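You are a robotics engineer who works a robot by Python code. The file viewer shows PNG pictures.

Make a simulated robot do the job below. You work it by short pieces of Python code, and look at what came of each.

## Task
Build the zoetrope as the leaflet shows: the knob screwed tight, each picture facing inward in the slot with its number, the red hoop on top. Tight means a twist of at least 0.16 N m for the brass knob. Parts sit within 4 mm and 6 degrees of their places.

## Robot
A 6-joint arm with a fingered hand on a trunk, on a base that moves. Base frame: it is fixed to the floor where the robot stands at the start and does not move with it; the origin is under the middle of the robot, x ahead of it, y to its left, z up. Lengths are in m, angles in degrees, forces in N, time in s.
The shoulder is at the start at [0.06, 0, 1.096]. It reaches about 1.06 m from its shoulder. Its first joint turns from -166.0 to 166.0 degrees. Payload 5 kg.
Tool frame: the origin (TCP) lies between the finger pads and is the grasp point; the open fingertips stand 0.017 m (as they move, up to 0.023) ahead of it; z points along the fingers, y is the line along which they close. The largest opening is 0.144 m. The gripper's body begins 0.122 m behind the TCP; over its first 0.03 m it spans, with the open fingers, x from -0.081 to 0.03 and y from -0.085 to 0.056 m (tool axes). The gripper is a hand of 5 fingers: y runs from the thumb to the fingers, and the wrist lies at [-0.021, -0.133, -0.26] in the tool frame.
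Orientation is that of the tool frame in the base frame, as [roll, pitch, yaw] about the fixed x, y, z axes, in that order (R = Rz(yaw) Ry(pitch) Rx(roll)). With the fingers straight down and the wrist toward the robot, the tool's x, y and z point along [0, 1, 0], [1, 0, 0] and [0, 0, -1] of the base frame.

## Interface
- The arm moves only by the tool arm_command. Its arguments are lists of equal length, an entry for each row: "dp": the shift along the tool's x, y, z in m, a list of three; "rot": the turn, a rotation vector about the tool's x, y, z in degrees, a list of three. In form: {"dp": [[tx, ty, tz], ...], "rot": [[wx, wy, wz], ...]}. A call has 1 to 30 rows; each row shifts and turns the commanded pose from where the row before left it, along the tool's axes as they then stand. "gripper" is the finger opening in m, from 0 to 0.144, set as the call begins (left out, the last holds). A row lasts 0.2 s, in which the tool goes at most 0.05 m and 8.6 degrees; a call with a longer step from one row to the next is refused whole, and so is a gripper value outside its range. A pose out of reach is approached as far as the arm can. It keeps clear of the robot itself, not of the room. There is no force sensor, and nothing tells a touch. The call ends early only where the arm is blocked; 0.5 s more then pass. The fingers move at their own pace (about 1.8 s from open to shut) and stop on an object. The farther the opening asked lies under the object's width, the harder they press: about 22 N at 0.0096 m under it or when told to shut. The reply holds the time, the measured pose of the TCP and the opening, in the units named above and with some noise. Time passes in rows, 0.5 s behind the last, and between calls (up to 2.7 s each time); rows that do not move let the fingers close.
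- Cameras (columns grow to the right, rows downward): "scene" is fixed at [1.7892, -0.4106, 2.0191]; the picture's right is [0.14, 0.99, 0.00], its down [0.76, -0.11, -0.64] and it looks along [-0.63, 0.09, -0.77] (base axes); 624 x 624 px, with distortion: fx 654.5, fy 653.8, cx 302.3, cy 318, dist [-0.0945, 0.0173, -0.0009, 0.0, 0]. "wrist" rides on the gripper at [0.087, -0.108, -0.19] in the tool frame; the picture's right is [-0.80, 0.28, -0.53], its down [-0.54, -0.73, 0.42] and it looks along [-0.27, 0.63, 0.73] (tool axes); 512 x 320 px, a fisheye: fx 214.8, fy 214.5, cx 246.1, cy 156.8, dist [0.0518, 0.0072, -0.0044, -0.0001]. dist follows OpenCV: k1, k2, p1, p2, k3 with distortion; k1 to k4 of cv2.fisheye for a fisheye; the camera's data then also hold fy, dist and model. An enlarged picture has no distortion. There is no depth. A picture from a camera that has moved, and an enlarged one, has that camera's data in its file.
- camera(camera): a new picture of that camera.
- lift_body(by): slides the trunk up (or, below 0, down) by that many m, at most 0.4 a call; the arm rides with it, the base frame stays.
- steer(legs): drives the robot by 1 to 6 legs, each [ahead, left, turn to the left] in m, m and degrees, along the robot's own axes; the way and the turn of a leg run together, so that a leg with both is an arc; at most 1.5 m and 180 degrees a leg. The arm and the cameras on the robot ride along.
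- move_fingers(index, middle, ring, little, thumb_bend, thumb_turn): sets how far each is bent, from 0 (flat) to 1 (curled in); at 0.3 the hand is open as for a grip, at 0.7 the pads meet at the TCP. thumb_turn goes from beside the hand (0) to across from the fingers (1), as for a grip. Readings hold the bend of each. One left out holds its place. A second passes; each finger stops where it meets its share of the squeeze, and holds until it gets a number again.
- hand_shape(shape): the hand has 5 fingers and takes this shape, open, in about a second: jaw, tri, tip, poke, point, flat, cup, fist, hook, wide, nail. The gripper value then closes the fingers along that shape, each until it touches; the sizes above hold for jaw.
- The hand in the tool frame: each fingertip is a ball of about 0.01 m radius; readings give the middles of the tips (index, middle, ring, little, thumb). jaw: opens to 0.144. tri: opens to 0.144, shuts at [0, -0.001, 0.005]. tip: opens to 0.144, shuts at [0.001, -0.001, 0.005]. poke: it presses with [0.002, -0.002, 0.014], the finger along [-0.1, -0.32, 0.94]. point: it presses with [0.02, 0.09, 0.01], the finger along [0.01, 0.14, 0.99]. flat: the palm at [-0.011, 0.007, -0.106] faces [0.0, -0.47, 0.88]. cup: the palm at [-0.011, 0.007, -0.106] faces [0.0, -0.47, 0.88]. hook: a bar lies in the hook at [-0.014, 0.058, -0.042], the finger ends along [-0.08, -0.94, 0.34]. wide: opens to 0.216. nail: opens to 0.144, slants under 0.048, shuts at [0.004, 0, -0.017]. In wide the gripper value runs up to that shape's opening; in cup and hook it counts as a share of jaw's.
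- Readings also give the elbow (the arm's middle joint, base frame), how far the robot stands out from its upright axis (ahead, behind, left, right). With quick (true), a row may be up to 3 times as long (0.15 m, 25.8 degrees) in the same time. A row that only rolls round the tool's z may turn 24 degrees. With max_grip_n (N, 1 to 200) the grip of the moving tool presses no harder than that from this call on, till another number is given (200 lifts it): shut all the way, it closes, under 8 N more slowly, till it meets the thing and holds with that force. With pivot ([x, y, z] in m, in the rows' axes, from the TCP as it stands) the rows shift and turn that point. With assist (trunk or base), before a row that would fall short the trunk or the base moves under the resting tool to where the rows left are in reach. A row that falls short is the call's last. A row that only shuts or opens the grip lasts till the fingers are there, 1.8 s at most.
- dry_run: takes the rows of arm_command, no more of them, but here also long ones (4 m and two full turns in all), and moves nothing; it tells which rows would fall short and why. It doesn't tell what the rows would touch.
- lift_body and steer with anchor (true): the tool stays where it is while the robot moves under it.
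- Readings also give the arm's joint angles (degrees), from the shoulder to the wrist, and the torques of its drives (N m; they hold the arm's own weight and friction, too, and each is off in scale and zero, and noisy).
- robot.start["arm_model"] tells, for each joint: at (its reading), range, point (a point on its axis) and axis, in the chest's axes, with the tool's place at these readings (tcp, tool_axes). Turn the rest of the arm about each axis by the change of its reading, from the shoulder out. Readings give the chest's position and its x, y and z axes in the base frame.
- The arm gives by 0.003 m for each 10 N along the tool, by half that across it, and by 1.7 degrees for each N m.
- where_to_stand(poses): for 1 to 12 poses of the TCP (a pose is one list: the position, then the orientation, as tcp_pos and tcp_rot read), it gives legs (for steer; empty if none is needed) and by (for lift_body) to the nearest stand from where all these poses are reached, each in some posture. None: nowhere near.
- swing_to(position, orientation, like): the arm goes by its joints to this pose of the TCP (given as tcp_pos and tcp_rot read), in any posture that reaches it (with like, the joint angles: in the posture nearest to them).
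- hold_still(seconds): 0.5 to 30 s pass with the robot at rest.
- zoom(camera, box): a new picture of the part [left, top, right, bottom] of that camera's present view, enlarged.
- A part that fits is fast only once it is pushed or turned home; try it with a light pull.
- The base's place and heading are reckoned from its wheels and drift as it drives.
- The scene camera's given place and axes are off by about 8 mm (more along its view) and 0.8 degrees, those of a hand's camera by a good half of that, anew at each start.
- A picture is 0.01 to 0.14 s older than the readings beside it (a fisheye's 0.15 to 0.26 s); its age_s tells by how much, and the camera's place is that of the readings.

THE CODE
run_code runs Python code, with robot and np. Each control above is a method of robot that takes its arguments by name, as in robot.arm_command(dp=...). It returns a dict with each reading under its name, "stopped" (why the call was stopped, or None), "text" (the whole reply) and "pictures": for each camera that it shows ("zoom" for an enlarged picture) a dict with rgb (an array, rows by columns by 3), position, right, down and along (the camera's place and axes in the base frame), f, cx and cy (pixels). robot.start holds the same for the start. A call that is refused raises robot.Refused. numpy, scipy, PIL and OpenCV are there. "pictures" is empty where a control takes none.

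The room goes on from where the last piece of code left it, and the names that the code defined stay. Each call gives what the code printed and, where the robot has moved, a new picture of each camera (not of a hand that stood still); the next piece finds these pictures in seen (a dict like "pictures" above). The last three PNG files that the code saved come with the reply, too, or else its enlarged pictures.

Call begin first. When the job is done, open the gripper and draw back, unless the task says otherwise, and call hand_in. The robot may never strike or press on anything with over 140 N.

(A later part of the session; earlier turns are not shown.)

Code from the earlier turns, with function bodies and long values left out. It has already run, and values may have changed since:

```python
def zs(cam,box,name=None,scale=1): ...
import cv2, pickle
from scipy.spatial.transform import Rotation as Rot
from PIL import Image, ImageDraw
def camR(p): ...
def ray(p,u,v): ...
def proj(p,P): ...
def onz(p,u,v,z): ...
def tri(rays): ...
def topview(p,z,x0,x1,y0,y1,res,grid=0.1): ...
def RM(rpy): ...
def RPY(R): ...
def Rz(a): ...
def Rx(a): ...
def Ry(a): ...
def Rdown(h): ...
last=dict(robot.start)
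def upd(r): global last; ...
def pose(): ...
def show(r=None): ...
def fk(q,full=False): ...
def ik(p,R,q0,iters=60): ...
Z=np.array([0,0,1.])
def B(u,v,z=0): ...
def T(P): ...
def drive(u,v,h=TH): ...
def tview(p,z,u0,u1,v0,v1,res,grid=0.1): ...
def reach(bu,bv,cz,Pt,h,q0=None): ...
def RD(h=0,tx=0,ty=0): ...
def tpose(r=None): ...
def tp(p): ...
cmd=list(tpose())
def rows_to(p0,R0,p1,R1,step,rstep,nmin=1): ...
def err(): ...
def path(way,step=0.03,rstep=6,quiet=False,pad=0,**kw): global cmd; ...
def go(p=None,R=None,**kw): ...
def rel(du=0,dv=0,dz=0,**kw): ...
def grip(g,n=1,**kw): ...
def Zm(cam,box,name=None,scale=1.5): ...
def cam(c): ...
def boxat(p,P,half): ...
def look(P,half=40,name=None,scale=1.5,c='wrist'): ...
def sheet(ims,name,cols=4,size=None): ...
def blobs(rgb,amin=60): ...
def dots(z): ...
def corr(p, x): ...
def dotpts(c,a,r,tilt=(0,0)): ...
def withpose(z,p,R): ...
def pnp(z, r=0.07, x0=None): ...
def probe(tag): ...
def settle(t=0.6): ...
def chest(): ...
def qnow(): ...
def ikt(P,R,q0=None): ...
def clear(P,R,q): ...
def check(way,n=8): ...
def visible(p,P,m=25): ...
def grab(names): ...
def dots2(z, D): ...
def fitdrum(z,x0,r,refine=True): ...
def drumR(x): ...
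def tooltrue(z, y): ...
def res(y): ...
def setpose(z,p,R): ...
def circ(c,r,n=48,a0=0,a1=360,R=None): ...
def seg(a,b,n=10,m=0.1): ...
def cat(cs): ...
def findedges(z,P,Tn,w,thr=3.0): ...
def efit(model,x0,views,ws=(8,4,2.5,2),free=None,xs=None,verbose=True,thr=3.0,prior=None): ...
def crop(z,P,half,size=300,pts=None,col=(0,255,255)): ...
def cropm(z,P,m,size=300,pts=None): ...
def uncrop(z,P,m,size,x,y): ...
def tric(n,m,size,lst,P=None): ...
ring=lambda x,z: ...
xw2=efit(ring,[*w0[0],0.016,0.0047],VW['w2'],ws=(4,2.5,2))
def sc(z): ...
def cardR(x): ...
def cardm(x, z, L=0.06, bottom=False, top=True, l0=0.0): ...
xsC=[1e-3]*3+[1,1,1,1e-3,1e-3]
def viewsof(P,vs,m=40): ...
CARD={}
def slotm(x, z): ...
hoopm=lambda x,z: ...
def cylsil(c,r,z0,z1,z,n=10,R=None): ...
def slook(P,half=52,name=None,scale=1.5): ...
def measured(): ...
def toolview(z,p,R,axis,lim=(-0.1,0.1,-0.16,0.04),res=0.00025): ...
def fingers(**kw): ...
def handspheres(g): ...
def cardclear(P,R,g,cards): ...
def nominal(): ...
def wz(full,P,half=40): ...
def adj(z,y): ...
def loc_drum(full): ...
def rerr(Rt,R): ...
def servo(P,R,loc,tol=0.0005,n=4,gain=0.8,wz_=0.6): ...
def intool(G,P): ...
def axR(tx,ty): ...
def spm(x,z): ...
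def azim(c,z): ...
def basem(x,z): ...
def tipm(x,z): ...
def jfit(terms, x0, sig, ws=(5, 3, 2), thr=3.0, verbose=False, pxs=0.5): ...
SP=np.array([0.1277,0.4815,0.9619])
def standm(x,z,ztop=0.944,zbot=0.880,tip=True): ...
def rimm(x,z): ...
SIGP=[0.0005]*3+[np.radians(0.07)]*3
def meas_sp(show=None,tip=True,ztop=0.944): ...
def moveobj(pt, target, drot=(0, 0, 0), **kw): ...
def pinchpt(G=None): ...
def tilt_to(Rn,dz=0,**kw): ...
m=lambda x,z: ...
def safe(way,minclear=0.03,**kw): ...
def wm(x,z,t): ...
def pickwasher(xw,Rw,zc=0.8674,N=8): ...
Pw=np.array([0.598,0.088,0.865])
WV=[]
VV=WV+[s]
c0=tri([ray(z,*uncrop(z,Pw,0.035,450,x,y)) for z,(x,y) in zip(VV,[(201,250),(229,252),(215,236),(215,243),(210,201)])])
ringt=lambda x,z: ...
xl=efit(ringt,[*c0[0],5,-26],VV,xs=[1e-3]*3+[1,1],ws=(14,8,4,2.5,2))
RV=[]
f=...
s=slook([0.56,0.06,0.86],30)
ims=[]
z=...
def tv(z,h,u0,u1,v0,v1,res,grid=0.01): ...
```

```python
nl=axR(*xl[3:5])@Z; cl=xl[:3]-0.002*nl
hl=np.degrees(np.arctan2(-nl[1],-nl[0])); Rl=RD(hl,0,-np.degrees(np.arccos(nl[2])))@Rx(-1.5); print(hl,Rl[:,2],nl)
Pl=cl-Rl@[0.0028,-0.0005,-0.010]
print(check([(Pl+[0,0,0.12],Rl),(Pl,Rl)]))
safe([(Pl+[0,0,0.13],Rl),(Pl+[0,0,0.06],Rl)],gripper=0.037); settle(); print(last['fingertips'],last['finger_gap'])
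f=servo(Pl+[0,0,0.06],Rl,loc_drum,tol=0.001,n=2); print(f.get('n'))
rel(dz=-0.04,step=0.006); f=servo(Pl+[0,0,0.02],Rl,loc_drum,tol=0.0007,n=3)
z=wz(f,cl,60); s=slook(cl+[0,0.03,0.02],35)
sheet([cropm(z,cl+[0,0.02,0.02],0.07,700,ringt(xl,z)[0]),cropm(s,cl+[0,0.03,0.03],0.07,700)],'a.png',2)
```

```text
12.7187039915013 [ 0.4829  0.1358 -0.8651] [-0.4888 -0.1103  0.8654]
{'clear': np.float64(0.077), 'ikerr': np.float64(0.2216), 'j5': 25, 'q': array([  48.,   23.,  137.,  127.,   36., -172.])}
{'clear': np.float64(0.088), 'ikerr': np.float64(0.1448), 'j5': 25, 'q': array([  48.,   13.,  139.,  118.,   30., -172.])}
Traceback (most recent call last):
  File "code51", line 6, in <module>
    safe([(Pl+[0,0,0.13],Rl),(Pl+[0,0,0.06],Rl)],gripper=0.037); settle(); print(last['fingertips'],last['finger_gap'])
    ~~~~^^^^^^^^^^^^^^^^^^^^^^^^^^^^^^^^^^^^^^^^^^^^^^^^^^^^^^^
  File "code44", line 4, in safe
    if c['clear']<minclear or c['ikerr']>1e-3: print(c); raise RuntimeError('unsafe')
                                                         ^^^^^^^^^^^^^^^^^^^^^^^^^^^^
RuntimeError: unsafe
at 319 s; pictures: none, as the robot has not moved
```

```python
def allik(P,R):
    S=[]
    for q4 in (-140,-70,0,70,140):
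        for q5 in(-60,60):
            for q6 in(-120,0,120):
                q,e=ikt(P,R,[45,25,120,q4,q5,q6])
                if e<1e-4 and not any(np.abs(q-s).max()<2 for s in S): S.append(q)
    return [s.round(0) for s in S]
print(qnow())
for h,ty in [(12.7,-30),(12.7,-20),(12.7,-10),(12.7,0),(5,-15),(0,-25),(0,-15)]:
    R=RD(h,0,ty); print(h,ty,allik(Pl,R),allik(Pl+[0,0,0.1],R))
```

```text
[ 74.9   3.4 114.3  27.1  55.6 -94.6]
12.7 -30 [array([ 48.,  24., 138., -30., -36., -19.]), array([ 48.,  24., 138., 132.,  36., 143.])] [array([ 48.,   7., 139., -60., -24.,   7.])]
12.7 -20 [array([ 51.,  24., 132., -60., -31.,  10.])] [array([ 51.,   9., 132., -91., -29.,  44.]), array([  51.,    9.,  132.,   74.,   29., -151.])]
12.7 -10 [array([ 54.,  27., 125., -86., -35.,  41.]), array([  54.,   27.,  125.,   76.,   35., -156.])] [array([  54.,   14.,  125., -106.,  -39.,   68.]), array([  54.,   14.,  125.,   54.,   39., -132.])]
12.7 0 [array([  56.,   31.,  117., -101.,  -43.,   65.]), array([  56.,   31.,  117.,   57.,   43., -138.])] [array([  56.,   19.,  117., -112.,  -50.,   83.]), array([  56.,   19.,  117.,   42.,   50., -123.])]
5 -15 [array([ 50.,  24., 131., -62., -27.,  21.])] [array([ 50.,  10., 131., -97., -26.,  58.]), array([  50.,   10.,  131.,   69.,   26., -135.])]
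0 -25 [array([ 44.,  23., 137., -17., -29., -19.]), array([ 44.,  23., 137., 148.,  29., 147.])] [array([ 44.,   6., 138., -53., -14.,  11.])]
0 -15 [array([ 49.,  24., 132., -53., -25.,  16.])] [array([ 49.,   9., 132., -95., -22.,  59.]), array([  49.,    9.,  132.,   74.,   22., -132.])]
at 319 s; pictures: none, as the robot has not moved
```

```python
Rl=RD(11,0,-14)@Rx(-1.5)
Pl=cl-Rl@[0.0028,-0.0005,-0.010]+Rl@[0,-0.001,0]
print(check([(Pl+[0,0,0.12],Rl),(Pl,Rl)]))
safe([(Pl+[0,0,0.13],Rl),(Pl+[0,0,0.06],Rl)],gripper=0.037); settle(); print(last['fingertips'],last['finger_gap'])
f=servo(Pl+[0,0,0.06],Rl,loc_drum,tol=0.001,n=2); print(f.get('n'))
rel(dz=-0.035,step=0.006); f=servo(Pl+[0,0,0.025],Rl,loc_drum,tol=0.0007,n=3)
z=wz(f,cl,60); s=slook(cl+[0,0.03,0.02],35)
sheet([cropm(z,cl+[0,0.02,0.02],0.07,700,ringt(xl,z)[0]),cropm(s,cl+[0,0.03,0.03],0.07,700)],'a.png',2)
```

```text
{'clear': np.float64(0.098), 'ikerr': np.float64(0.0), 'j5': 33, 'q': array([  53.,   26.,  129.,   91.,   34., -171.])}
at [0.6015 0.0844 0.9125] err mm [-1.6 -0.5 -3.8] deg [0.06 0.21 0.12] gap 0.0373
[[0.0032, 0.0291, -0.0167], [-0.0122, -0.0054, -0.0671], [-0.035, -0.0102, -0.0782], [-0.0523, -0.011, -0.0873], [0.0029, -0.0306, -0.0181]] 0.0373
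  servo e [ 1.25 -0.34  3.58] [0.19 0.26 0.16]
  servo e [-0.28  1.37 -0.96] [0.18 0.23 0.14]
5
at [0.6028 0.0824 0.884 ] err mm [-1.3 -2.3 -0.1] deg [0.15 0.23 0.15] gap 0.0373
few dots 3
  servo e [-0.18  2.45 -2.51] [0.12 0.25 0.15]
few dots 3
  servo e [-0.62  0.16  0.3 ] [0.21 0.21 0.1 ]
at 327 s; pictures: scene, wrist, a.png
```

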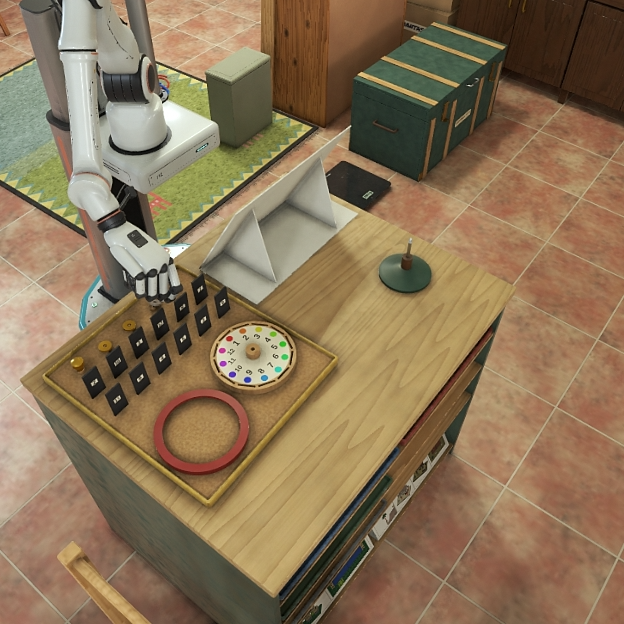

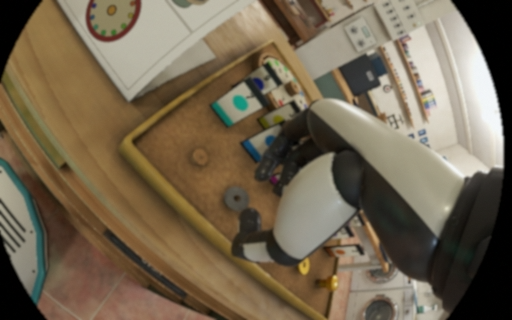

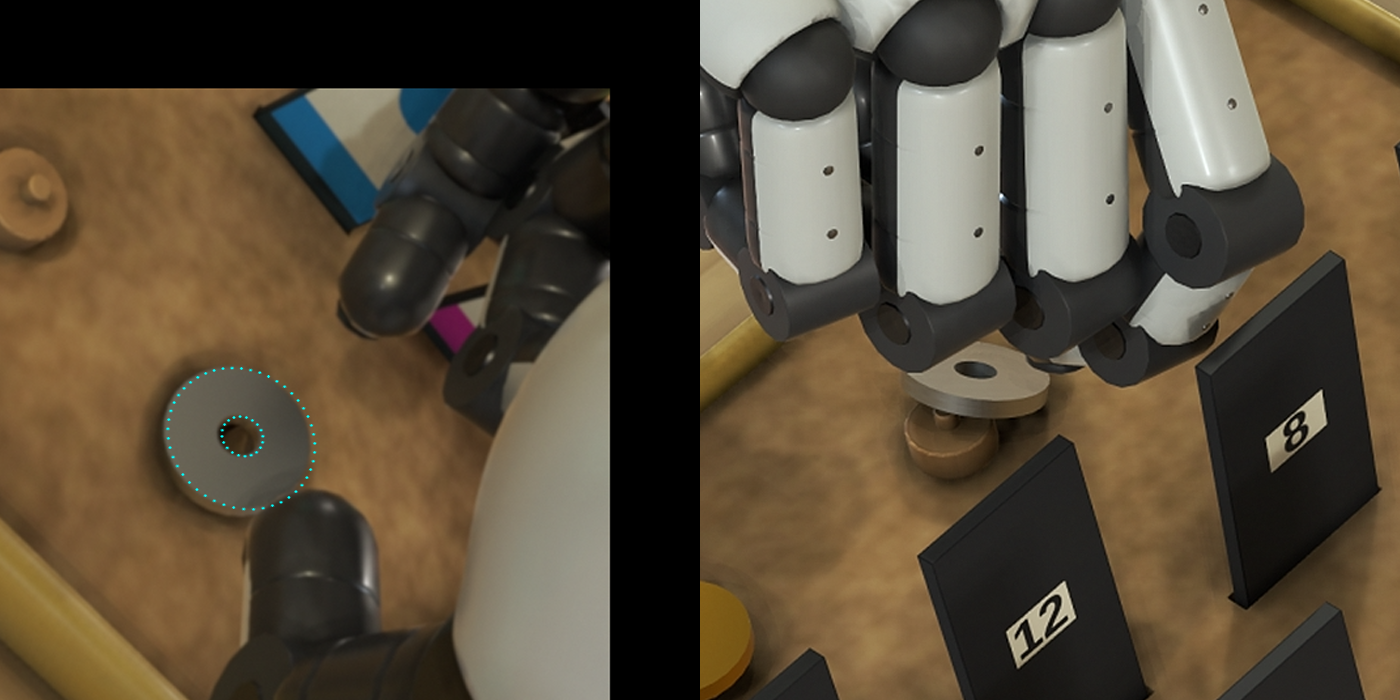

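```python
def mkloc(items):
    # items: (point, half, model(x,z))
    def loc(full):
        terms=[(wz(full,P,half),m) for P,half,m in items]
        x,q=jfit(terms,np.zeros(6),SIGP,ws=(9,5,3,2)); o=adj(full,x); o['q']=q; return o
    return loc
locw=mkloc([(cl,40,lambda x,z:ringt(xl,z))])
def cardchk(n):
    s=slook(CARD[n][:3]-[0,0,0.035],30); x=efit(cardm,CARD[n],[s],free=[1,4],xs=xsC,ws=(8,4,2),verbose=False); print('card',n,'dv mm',round((x[1]-CARD[n][1])*1000,1),'lean',round(x[4],1)); return s
f=servo(Pl+[0,0,0.025],Rl,locw,tol=0.0007,n=2); cardchk(8)
rel(dz=-0.012,step=0.003); f=servo(Pl+[0,0,0.013],Rl,locw,tol=0.0008,n=2); cardchk(8)
rel(dz=-0.013,step=0.003); f=servo(Pl,Rl,locw,tol=0.0007,n=2); s=cardchk(8); print(last['fingertips'])
z=wz(f,cl,45)
sheet([cropm(z,cl,0.05,700,ringt(xl,z)[0]),cropm(s,cl+[0,0.03,0.03],0.07,700)],'a.png',2)
```

```text
servo e [-0.65  0.49 -0.06] [0.22 0.22 0.1 ]
  servo e [-0.64  0.51 -0.11] [0.22 0.21 0.1 ]
card 8 dv mm 0.7 lean 5.6
at [0.6017 0.0846 0.8696] err mm [-1.8 -2.4 -0.5] deg [0.15 0.23 0.15] gap 0.0373
  servo e [-0.24  0.57 -0.42] [0.14 0.21 0.2 ]
card 8 dv mm 0.3 lean -2.0
at [0.605  0.0869 0.8561] err mm [ 1.6 -0.1 -1. ] deg [0.06 0.21 0.12] gap 0.0373
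  servo e [-1.38 -1.41 -0.3 ] [0.17 0.33 0.08]
  servo e [-0.32  0.97 -0.56] [0.12 0.13 0.15]
card 8 dv mm 0.1 lean 6.3
[[0.0032, 0.0291, -0.0167], [-0.0122, -0.0054, -0.0671], [-0.035, -0.0102, -0.0782], [-0.0523, -0.011, -0.0873], [0.0029, -0.0306, -0.0181]]
at 333 s; pictures: scene, wrist, a.png
```

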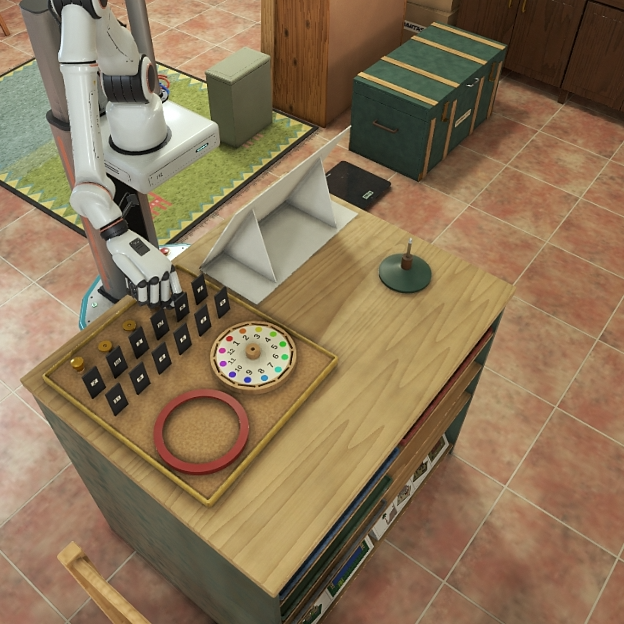

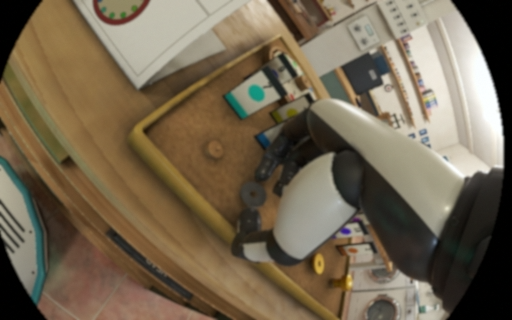

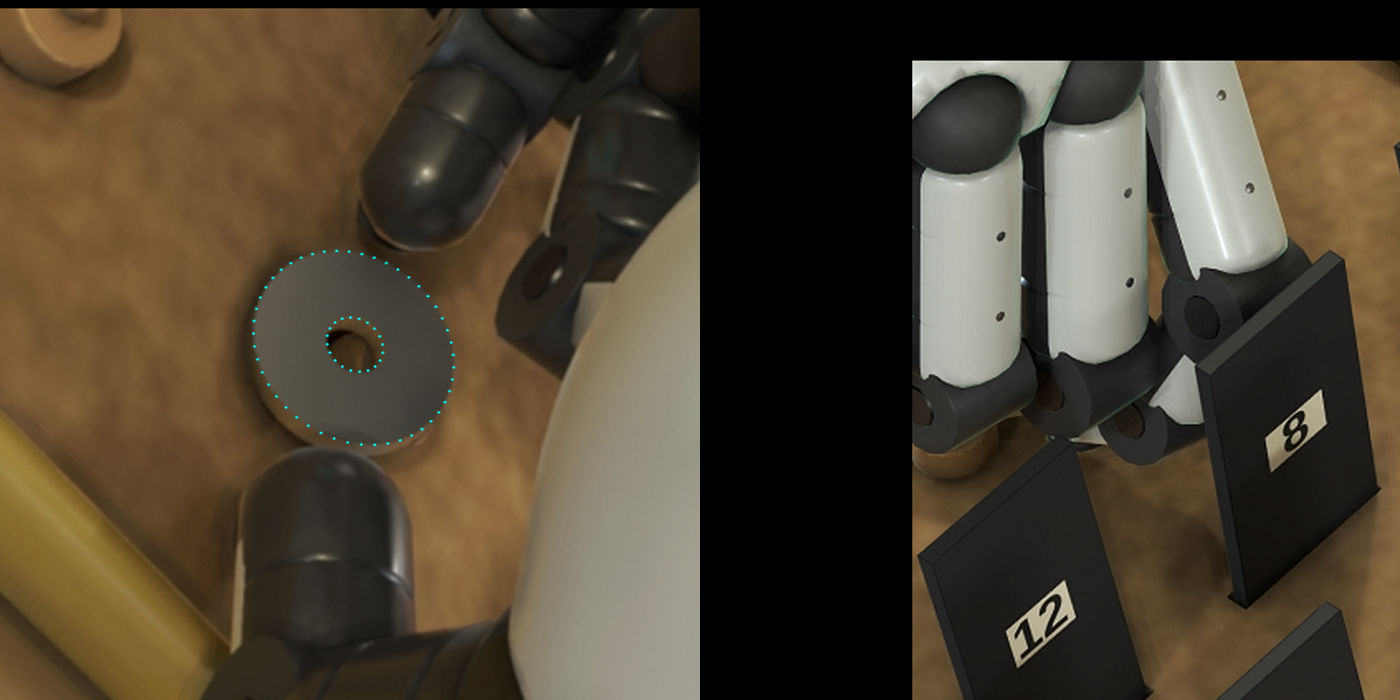

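```python
grip(0.0,8,max_grip_n=5); settle(); f=nominal(); z1=wz(f,cl,40)
rel(dz=0.012,step=0.003); settle(); print(last['finger_gap'],last['fingertips']); f=nominal(); z2=wz(f,cl+[0,0,0.012],40)
sheet([cropm(z1,cl,0.04,600,ringt(xl,z1)[0]),cropm(z2,cl+[0,0,0.012],0.04,600,ringt(xl+[0,0,0.012,0,0],z2)[0])],'a.png',2)
```

```text
gap 0.0216 tips [0.0037, 0.0196, -0.0161] [-0.0122, -0.0044, -0.0811] [0.0028, -0.0233, -0.0184] err [ 0.3 -1.6 -0.1]
at [0.6025 0.0855 0.8685] err mm [ 0.2 -0.4 -0.3] deg [0.06 0.21 0.12] gap 0.0216
0.0216 [[0.0037, 0.0196, -0.0161], [-0.0122, -0.0044, -0.0811], [-0.0363, -0.0081, -0.0907], [-0.0526, -0.0081, -0.0979], [0.0028, -0.0233, -0.0184]]
at 338 s; pictures: scene, wrist, a.png
```

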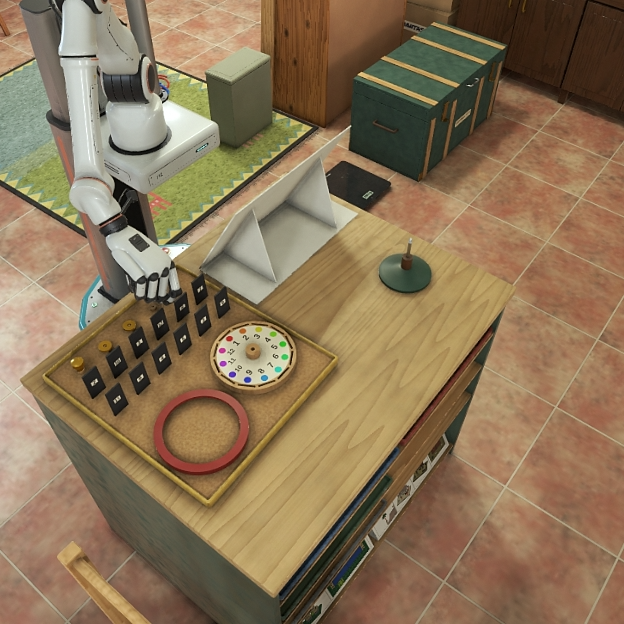

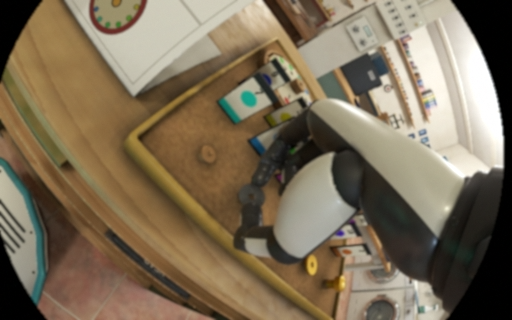

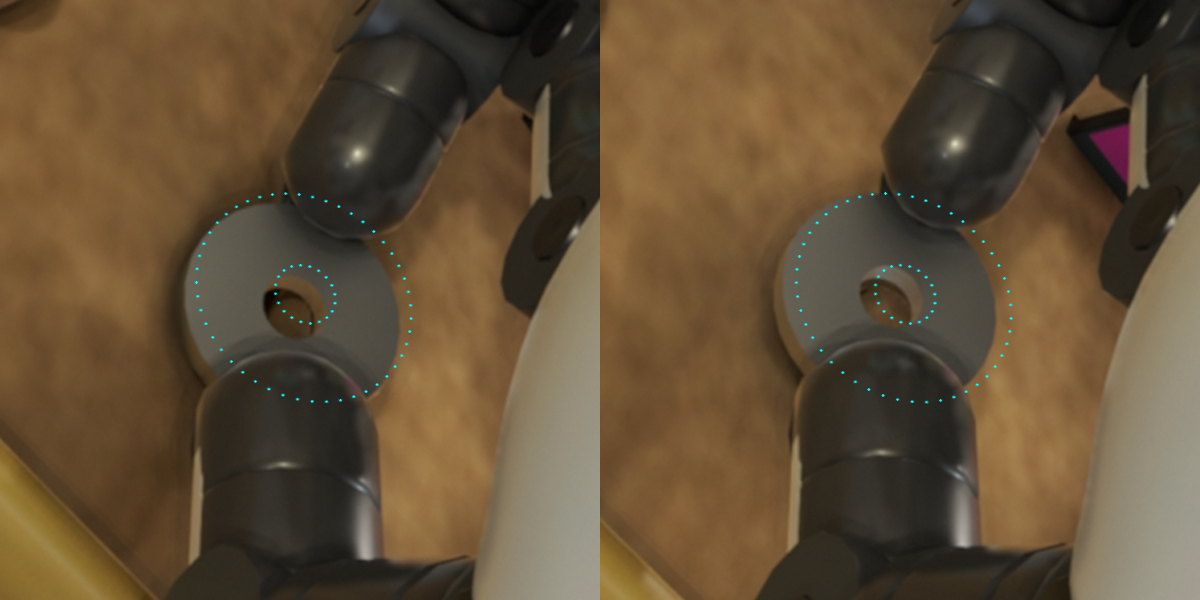

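```python
rel(dv=-0.004,dz=0.06,step=0.008); rel(dz=0.06,step=0.015)
safe([([0.66,0.2,1.03],RD(-20)),([0.68,0.25,1.03],RD(-90))],step=0.02,rstep=5); settle(); print(last['finger_gap'])
f=loc_drum(nominal()); p,R=f['tp']; c=p+R@[0.003,-0.002,-0.0105]
z=wz(f,c,40); s=slook(c,26)
def fit_washer(terms,c,tl,sig=0.003,sigt=10,ws=(14,8,4,2.5,2),sigp=SIGP):
    return jfit(terms,np.r_[np.zeros(6),c,tl],list(sigp)+[sig]*3+[sigt]*2,ws=ws)
mw=lambda x,z:wm(x[6:11],z,0.004)
x,q=fit_washer([(z,mw),(s,mw)],c,[0,0],sigp=[0]*6); print(x[6:],q,intool((p,R),x[6:9]))
sheet([cropm(z,c,0.035,600,mw(x,z)[0]),cropm(s,c,0.035,600,mw(x,s)[0])],'a.png',2)
```

```text
at [0.6028 0.0815 0.9289] err mm [ 0.5 -0.4  0.1] deg [0.15 0.23 0.15] gap 0.0216
at [0.6027 0.0821 0.9853] err mm [ 0.4  0.2 -3.5] deg [0.06 0.21 0.12] gap 0.0198
at [0.6801 0.2508 1.0286] err mm [ 0.1  0.8 -1.4] deg [0.3 0.2 0.2] gap 0.0192
0.0192
[  0.679    0.2536   1.0386 -19.6514  -1.339 ] [(50, 0.52), (63, 0.67)] [ 0.0047 -0.002  -0.0099]
at 347 s; pictures: scene, wrist, a.png
```

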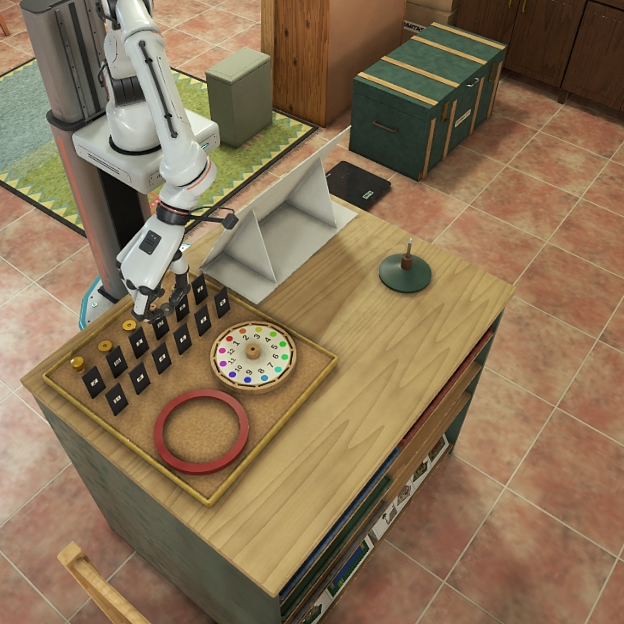

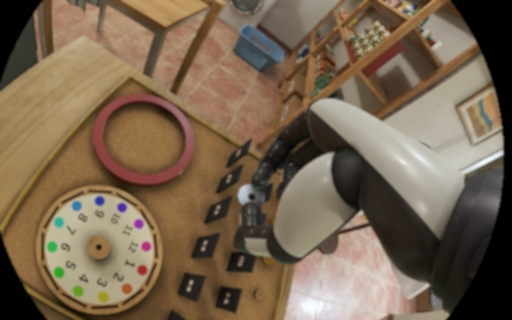

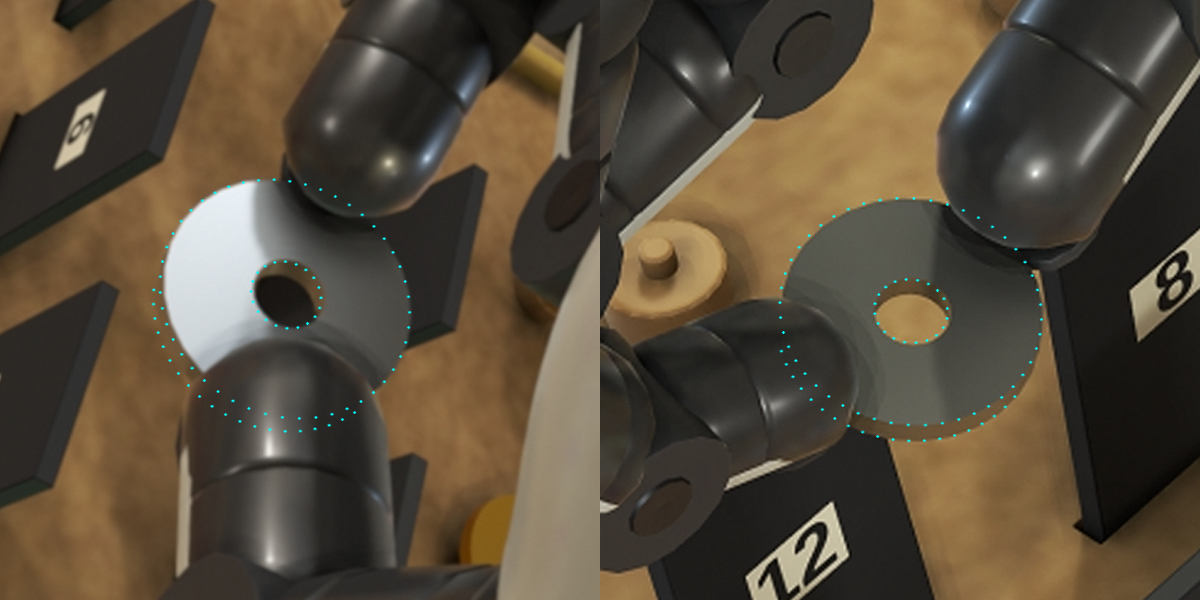

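```python
cW=intool((p,R),x[6:9]); aW=R.T@(axR(*x[9:11])@Z)
def levelR(R,a):
    v=R@a; ax=np.cross(v,Z); return Rot.from_rotvec(ax/ (np.linalg.norm(ax)+1e-12)*np.arcsin(np.linalg.norm(ax))).as_matrix()@R
for h in (-40,-20,0,10,20):
    Rp=levelR(RD(h),aW); Pp=SP+[0,0,0.03]-Rp@cW
    way=[([0.60,0.42,1.05],levelR(RD(-30),aW)),([0.40,0.48,1.05],Rp),([Pp[0],Pp[1],1.05],Rp),(Pp,Rp),(Pp-[0,0,0.085],Rp)]
    print(h,check(way))
```

```text
-40 {'clear': np.float64(0.03), 'ikerr': np.float64(0.0), 'j5': 25, 'q': array([-13.,  48.,  82., -60.,  25.,  99.])}
-20 {'clear': np.float64(0.037), 'ikerr': np.float64(0.0), 'j5': 12, 'q': array([ -7.,  48.,  82., -11.,  12.,  39.])}
0 {'clear': np.float64(0.047), 'ikerr': np.float64(0.0), 'j5': 24, 'q': array([ -3.,  52.,  75.,  37.,  24., -33.])}
10 {'clear': np.float64(0.055), 'ikerr': np.float64(0.0), 'j5': 34, 'q': array([ -1.,  55.,  68.,  38.,  34., -47.])}
20 {'clear': np.float64(0.055), 'ikerr': np.float64(0.0), 'j5': 34, 'q': array([  0.,  60.,  60.,  35.,  46., -57.])}
at 347 s; pictures: none, as the robot has not moved
```

```python
Rp=levelR(RD(10),aW); Pp=SP+[0,0,0.025]-Rp@cW
safe([([0.60,0.42,1.05],levelR(RD(-10),aW)),([0.40,0.48,1.05],Rp),([Pp[0],Pp[1],1.05],Rp),(Pp,Rp)],step=0.018,rstep=4); print(last['finger_gap'])
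def meas_w(show=None,tip=True,ztop=0.944,zbot=0.915,sz=0.0003,scene=False):
    settle(0.5); f=nominal(); p,R=f['tp']; c=p+R@cW
    z=wz(f,c-[0,0,0.015],42); zb=wz(f,SP-[0,0,0.11],62)
    a=R@aW
    # washer parameters live in the tool frame
    def pose_(x):
        pp=p+x[:3]; RR=Rot.from_rotvec(x[3:6]).as_matrix()@R; cc=pp+RR@x[6:9]; aa=RR@axR(x[9],x[10])@aW
        ax=np.cross(Z,aa); ang=np.degrees(ax/(np.linalg.norm(ax)+1e-12)*np.arcsin(np.linalg.norm(ax)))
        return np.r_[cc,ang[:2]]
    m=lambda x,z:wm(pose_(x),z,0.004)
    terms=[(z,m),(z,lambda x,z:standm(x,z,ztop=ztop,zbot=zbot,tip=tip)),(zb,rimm)]
    s=slook(c,26)
    if scene: terms.append((s,m))
    x,q=jfit(terms,np.r_[np.zeros(6),cW,0,0],SIGP+[0.002,0.002,sz]+[5,5],ws=(8,4,2.5,2))
    w=pose_(x); za=adj(z,x[:6])
    print('washer-SP',((w[:3]-SP)*1000).round(2),'tilt',w[3:].round(1),'in tool',(x[6:9]*1000).round(2),x[9:].round(1),q,'gap',last['finger_gap'])
    if show: sheet([cropm(za,w[:3],0.04,600,np.r_[m(x,za)[0],standm(x,za,ztop,zbot)[0]]),cropm(s,w[:3],0.04,600,m(x,s)[0])],show,2)
    return w,x
w,x=meas_w('a.png')
```

```text
at [0.1281 0.4806 0.9752] err mm [-0.4 -2.7 -0.8] deg [0.24 0.42 0.36] gap 0.0185
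0.0185
washer-SP [ 0.4 -2.5 23.9] tilt [-3.1  0.5] in tool [ 4.42 -2.   -9.38] [3.4 0.8] [(63, 0.7), (14, 0.29), (51, 0.86)] gap 0.0185
at 360 s; pictures: scene, wrist, a.png
```

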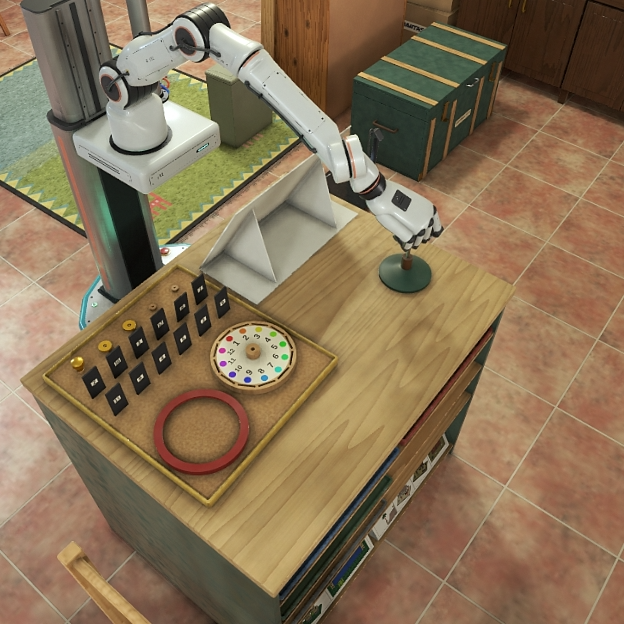

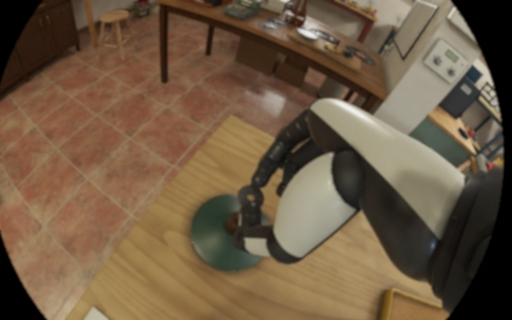

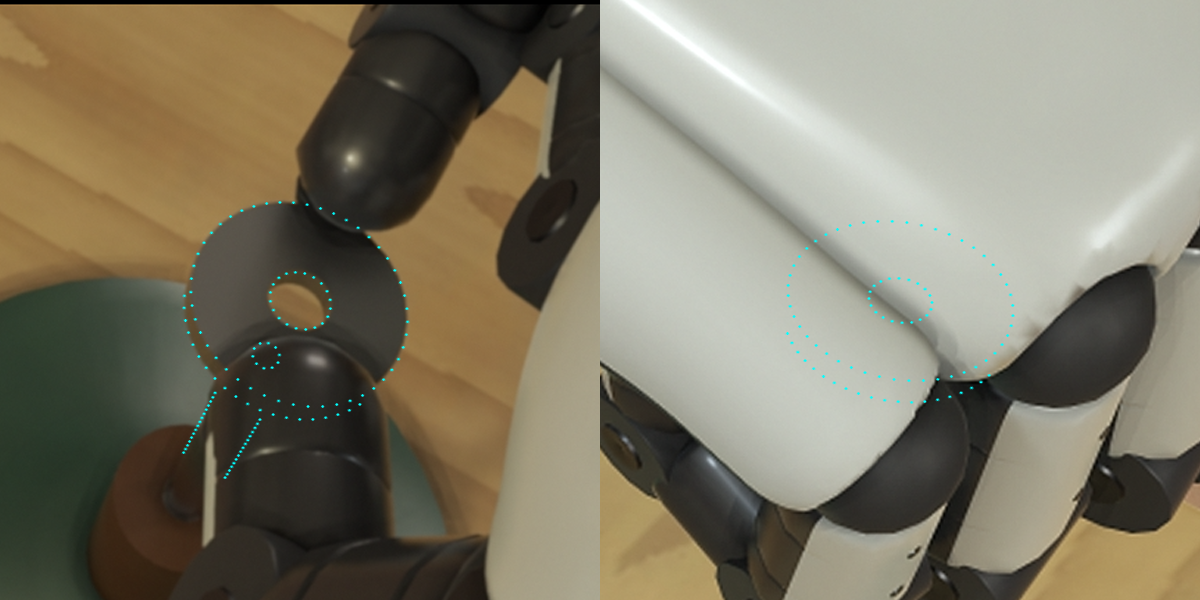

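```python
cW=x[6:9].copy(); aW=axR(x[9],x[10])@aW
moveobj(w[:3],SP+[0,0,0.0075],(-w[3]*0.7,-w[4]*0.7,0),step=0.005)
w,x=meas_w(tip=False,ztop=0.92,zbot=0.905); cW=x[6:9].copy()
if np.linalg.norm((w[:3]-SP)[:2])>0.0009:
    moveobj(w[:3],SP+[0,0,0.006]); w,x=meas_w(tip=False,ztop=0.92,zbot=0.905)
if np.linalg.norm((w[:3]-SP)[:2])<0.0013:
    moveobj(w[:3],SP+[0,0,-0.004],step=0.002)
w,x=meas_w('a.png',tip=True,ztop=0.92,zbot=0.905)
```

```text
at [0.1268 0.4839 0.962 ] err mm [-1.3 -2.3  2.2] deg [-0.24  0.25  0.39] gap 0.0185
washer-SP [-0.86  0.65 10.26] tilt [-1.1 -0.3] in tool [ 4.25 -1.68 -8.92] [-0.1 -0.2] [(63, 0.75), (9, 0.89), (51, 0.9)] gap 0.0185
at [0.1293 0.4826 0.9579] err mm [ 0.4 -3.   2.4] deg [-0.04  0.19  0.32] gap 0.0185
washer-SP [0.3  0.45 5.25] tilt [-0.8 -0.1] in tool [ 4.1  -1.39 -8.45] [-0.4 -0.2] [(59, 0.83), (5, 0.6), (48, 0.98)] gap 0.0185
at [0.1284 0.4824 0.9488] err mm [-0.2 -2.8  2.5] deg [-0.15  0.27  0.35] gap 0.0185
washer-SP [ 0.11 -0.79 -5.52] tilt [-0.6  0.1] in tool [ 4.11 -1.47 -8.5 ] [-0.6 -0.1] [(58, 0.83), (24, 0.54), (51, 0.94)] gap 0.0185
at 364 s; pictures: scene, wrist, a.png
```

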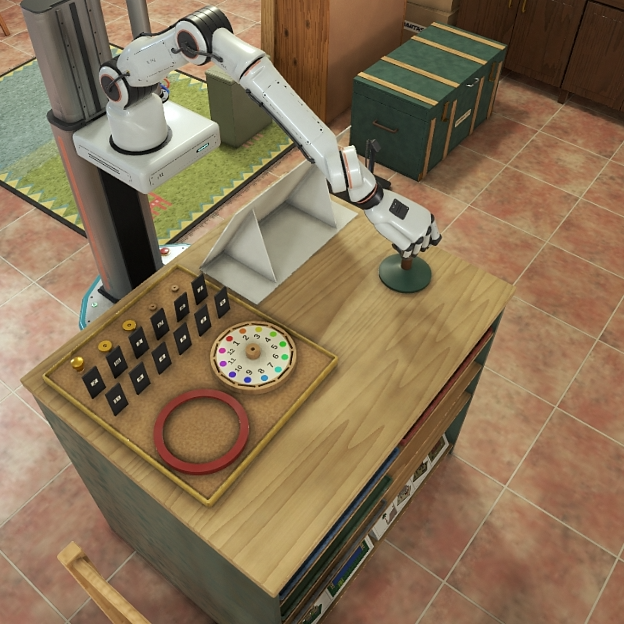

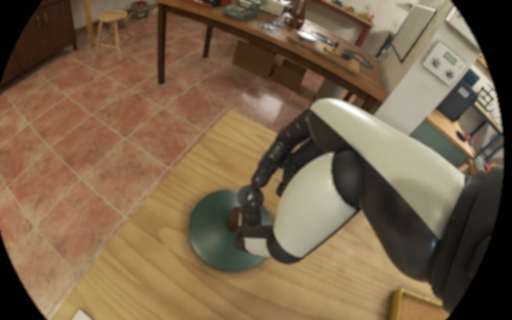

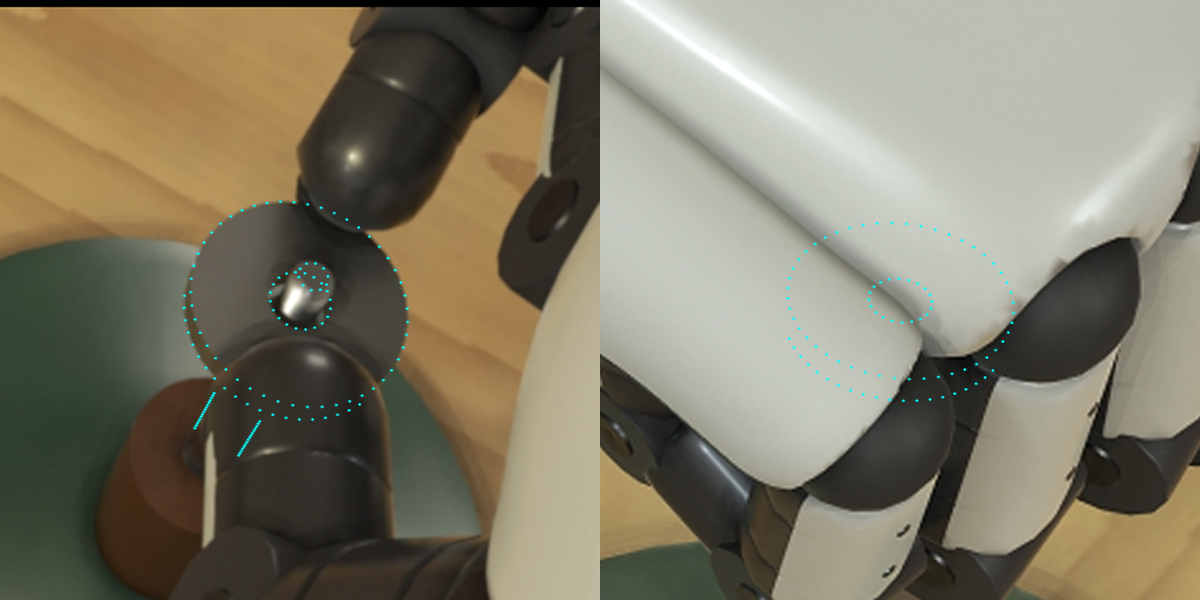

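```python
moveobj(w[:3],SP+[0,0,-0.008]); w,x=meas_w(tip=True,ztop=0.92,zbot=0.905)
moveobj(w[:3],np.r_[w[:2]*0.4+SP[:2]*0.6,SP[2]-0.016],step=0.0015); w,x=meas_w('a.png',tip=True,ztop=0.92,zbot=0.905)
```

```text
at [0.1289 0.484  0.9458] err mm [ 0.3 -1.9  2. ] deg [-0.12  0.07  0.35] gap 0.0185
washer-SP [ 0.19 -0.51 -7.85] tilt [-0.4  0.4] in tool [ 4.1  -1.56 -8.57] [-0.8  0.3] [(56, 0.84), (24, 0.67), (50, 0.96)] gap 0.0185
at [0.1283 0.4824 0.9374] err mm [-0.2 -3.9  1.8] deg [-0.06  0.29  0.42] gap 0.0186
washer-SP [  0.75   0.31 -14.98] tilt [-0.7  0.3] in tool [ 4.07 -1.56 -8.71] [-0.5 -0.1] [(56, 0.8), (19, 0.42), (49, 0.86)] gap 0.0186
at 367 s; pictures: scene, wrist, a.png
```

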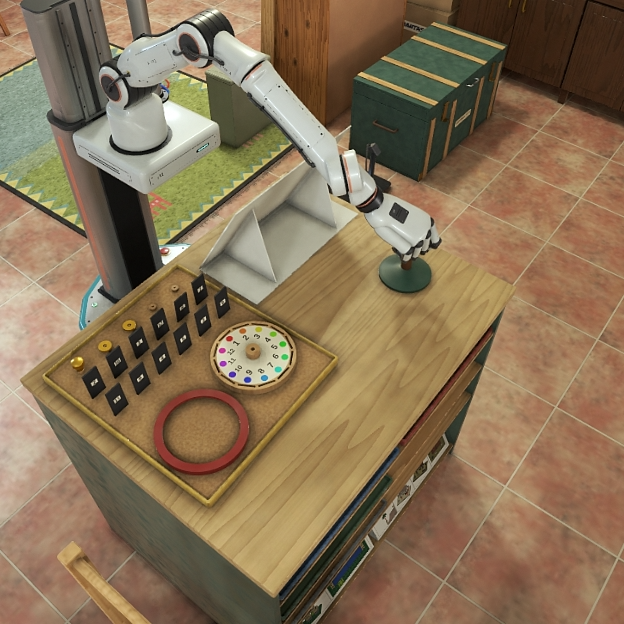

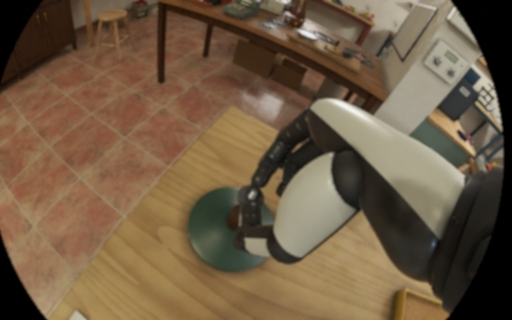

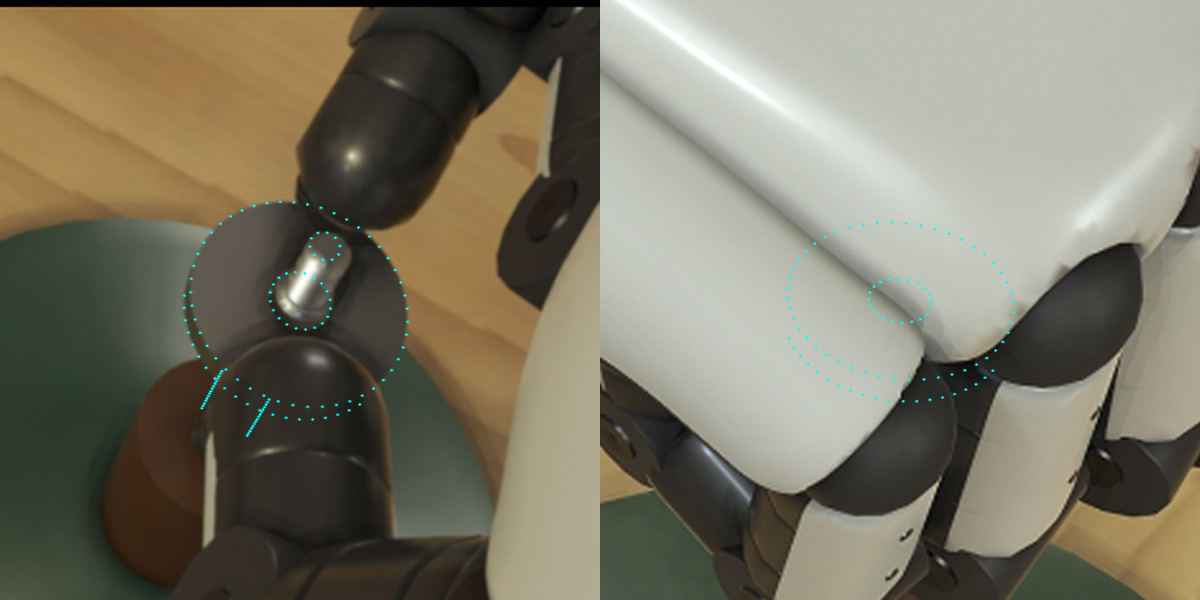

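```python
print(check([(cmd[0]-[0,0,0.04],None)]))
rel(dz=-0.018,step=0.003); w,x=meas_w(tip=True,ztop=0.945,zbot=0.935)
moveobj(w[:3],np.r_[w[:2]*0.5+SP[:2]*0.5,0.9085],step=0.003); w,x=meas_w('a.png',tip=True,ztop=0.945,zbot=0.92)
if abs(w[2]-0.9085)<0.003:
    grip(0.046,6); rel(dz=0.1,step=0.01); settle()
    s=slook(SP-[0,0,0.05],30); Image.fromarray(cropm(s,SP-[0,0,0.045],0.06,700)).save('b.png')
    efit(lambda x,z:wm(x,z,0.004),[SP[0],SP[1],0.9051,0,0],[s],free=[2],ws=(6,3,2))
```

```text
{'clear': np.float64(0.05), 'ikerr': np.float64(0.0), 'j5': 31, 'q': array([ -1.,  54.,  71.,  43.,  31., -52.])}
at [0.1275 0.4844 0.9199] err mm [-1.  -1.8  2.3] deg [-0.06  0.29  0.42] gap 0.0186
washer-SP [ -0.03   0.81 -33.24] tilt [0.3 0.5] in tool [ 4.02 -2.23 -8.85] [-1.8  0.3] [(49, 0.8), (37, 0.92), (49, 0.96)] gap 0.0186
at [0.1275 0.4836 0.8991] err mm [-0.9 -2.2  1.6] deg [-0.06  0.29  0.42] gap 0.019
washer-SP [ -0.27   0.48 -54.53] tilt [-0.8  0.4] in tool [ 3.68 -1.42 -8.9 ] [-0.4  0.3] [(48, 0.85), (41, 0.95), (46, 0.87)] gap 0.0194
gap 0.0444 tips [0.0019, 0.033, -0.016] [-0.0128, -0.0066, -0.0668] [0.0026, -0.0343, -0.0173] err [-3.  -2.5  1. ]
at [0.1292 0.4834 0.9992] err mm [ 0.8 -2.4  1.7] deg [0.07 0.11 0.39] gap 0.0444
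fit [0.1277 0.4815 0.9048 0.     0.    ] med|r| 0.37 inl 0.78 n 78
at 377 s; pictures: scene, wrist, a.png, b.png
```

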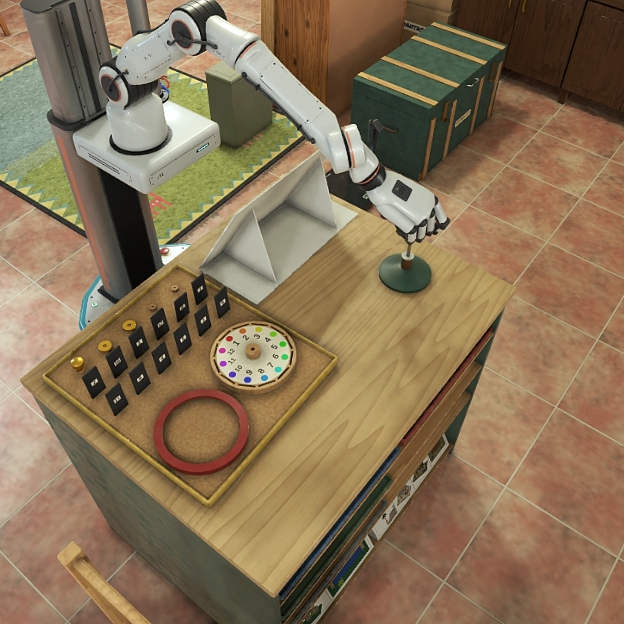

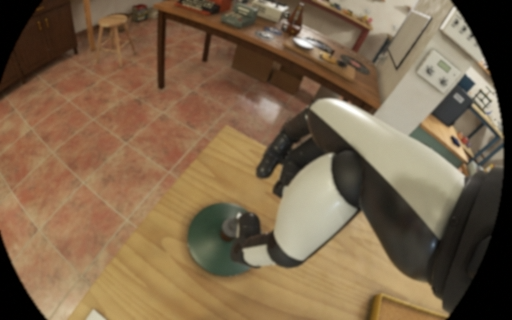

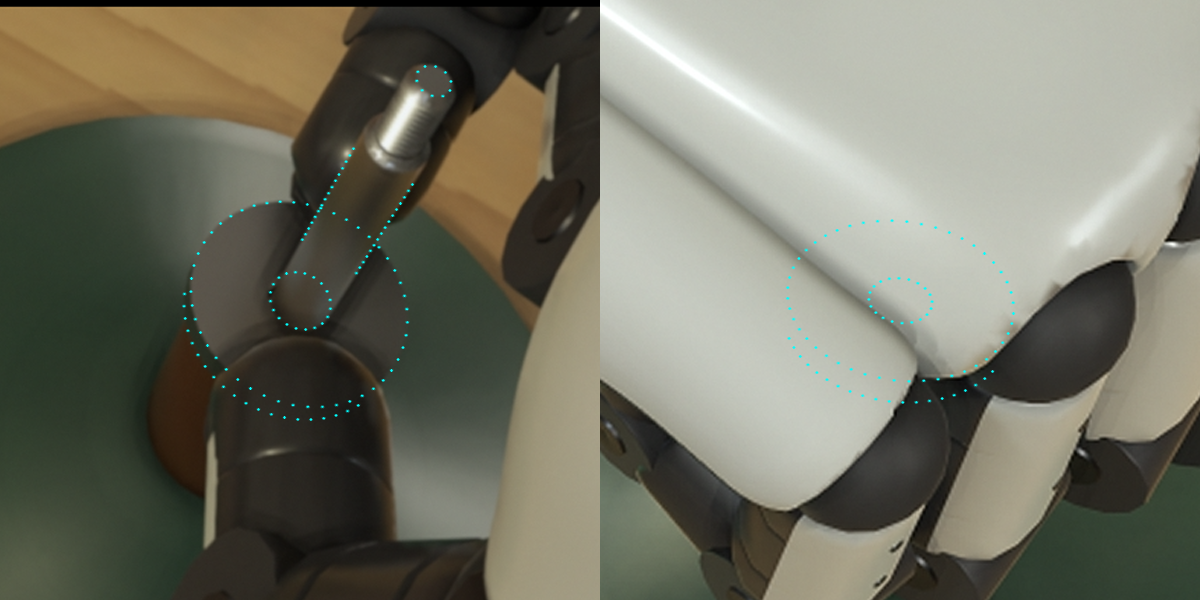

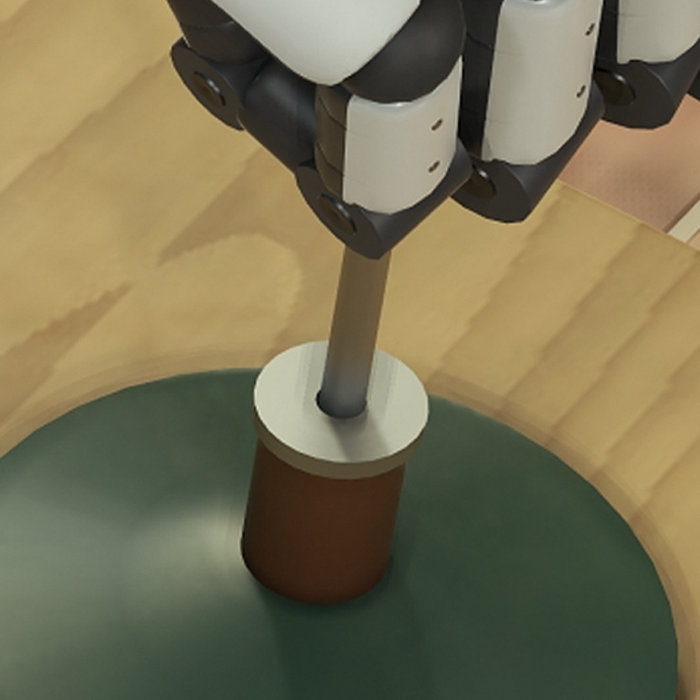

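```python
def pickwasher(xw,Rw,zt=-0.0115):
    c=np.array(xw[:3]); Pg=c-Rw@[0.003,-0.0012,zt]
    loc=mkloc([(c,40,lambda x,z:ring(xw,z))])
    safe([(Pg+[0,0,0.10],Rw),(Pg+[0,0,0.035],Rw)],gripper=0.042,quiet=True); 
    servo(Pg+[0,0,0.035],Rw,lambda f:loc(loc_drum(f)),tol=0.0012,n=2); print(last['fingertips'])
    rel(dz=-0.035,step=0.005)
    f=servo(Pg,Rw,lambda f:loc(loc_drum(f)),tol=0.0005,n=4,wz_=1)
    grip(0.0,8,max_grip_n=5); settle(); f=loc_drum(nominal()); z1=wz(f,c,40); G=f['tp']
    rel(dz=0.014,step=0.002); settle(); print(last['finger_gap'],last['fingertips']); f=loc_drum(nominal()); c2=f['tp'][0]+f['tp'][1]@intool(G,c); z2=wz(f,c2,40)
    sheet([cropm(z1,c,0.04,600,ring(xw,z1)[0]),cropm(z2,c2,0.04,600,ring(np.r_[c2,xw[3:]],z2)[0])],'a.png',2)
    return intool(G,c),G[1].T@Z
Rw=RD(-60,-1.5,10)
rel(dz=0.05,quiet=True)
safe([([0.40,0.48,1.06],RD(0)),([0.62,0.40,1.06],RD(-10)),([0.68,0.15,1.03],Rw)],quiet=True)
cW,aW=pickwasher(xw2,Rw); print(cW,aW)
```

```text
servo e [-0.27 -0.33  2.09] [0.27 0.38 0.07]
  servo e [-0.64  0.78  0.14] [0.25 0.39 0.12]
[[0.002, 0.0315, -0.016], [-0.0128, -0.0066, -0.0668], [-0.0343, -0.01, -0.0779], [-0.0521, -0.0114, -0.0876], [0.0025, -0.0332, -0.0171]]
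at [0.6847 0.0917 0.8554] err mm [-0.8  0.7 -3.1] deg [0.19 0.48 0.19] gap 0.0421
  servo e [ 1.21  0.85 -0.51] [0.27 0.38 0.12]
  servo e [0.12 1.45 0.06] [0.27 0.39 0.1 ]
  servo e [ 0.04  0.08 -0.01] [0.27 0.4  0.11]
gap 0.0202 tips [0.0036, 0.0186, -0.0164] [-0.0118, -0.0034, -0.0811] [0.0029, -0.0238, -0.018] err [-1.2 -1.1 -0.5]
at [0.6881 0.0919 0.8693] err mm [ 1.6 -0.9 -2.8] deg [0.29 0.31 0.26] gap 0.0189
0.0189 [[0.0043, 0.0186, -0.0156], [-0.0118, -0.0034, -0.0811], [-0.0354, -0.0067, -0.0912], [-0.0525, -0.0077, -0.0987], [0.0029, -0.0238, -0.018]]
[ 0.0036 -0.0016 -0.0107] [ 0.1815  0.0231 -0.9831]
at 399 s; pictures: scene, wrist, a.png
```

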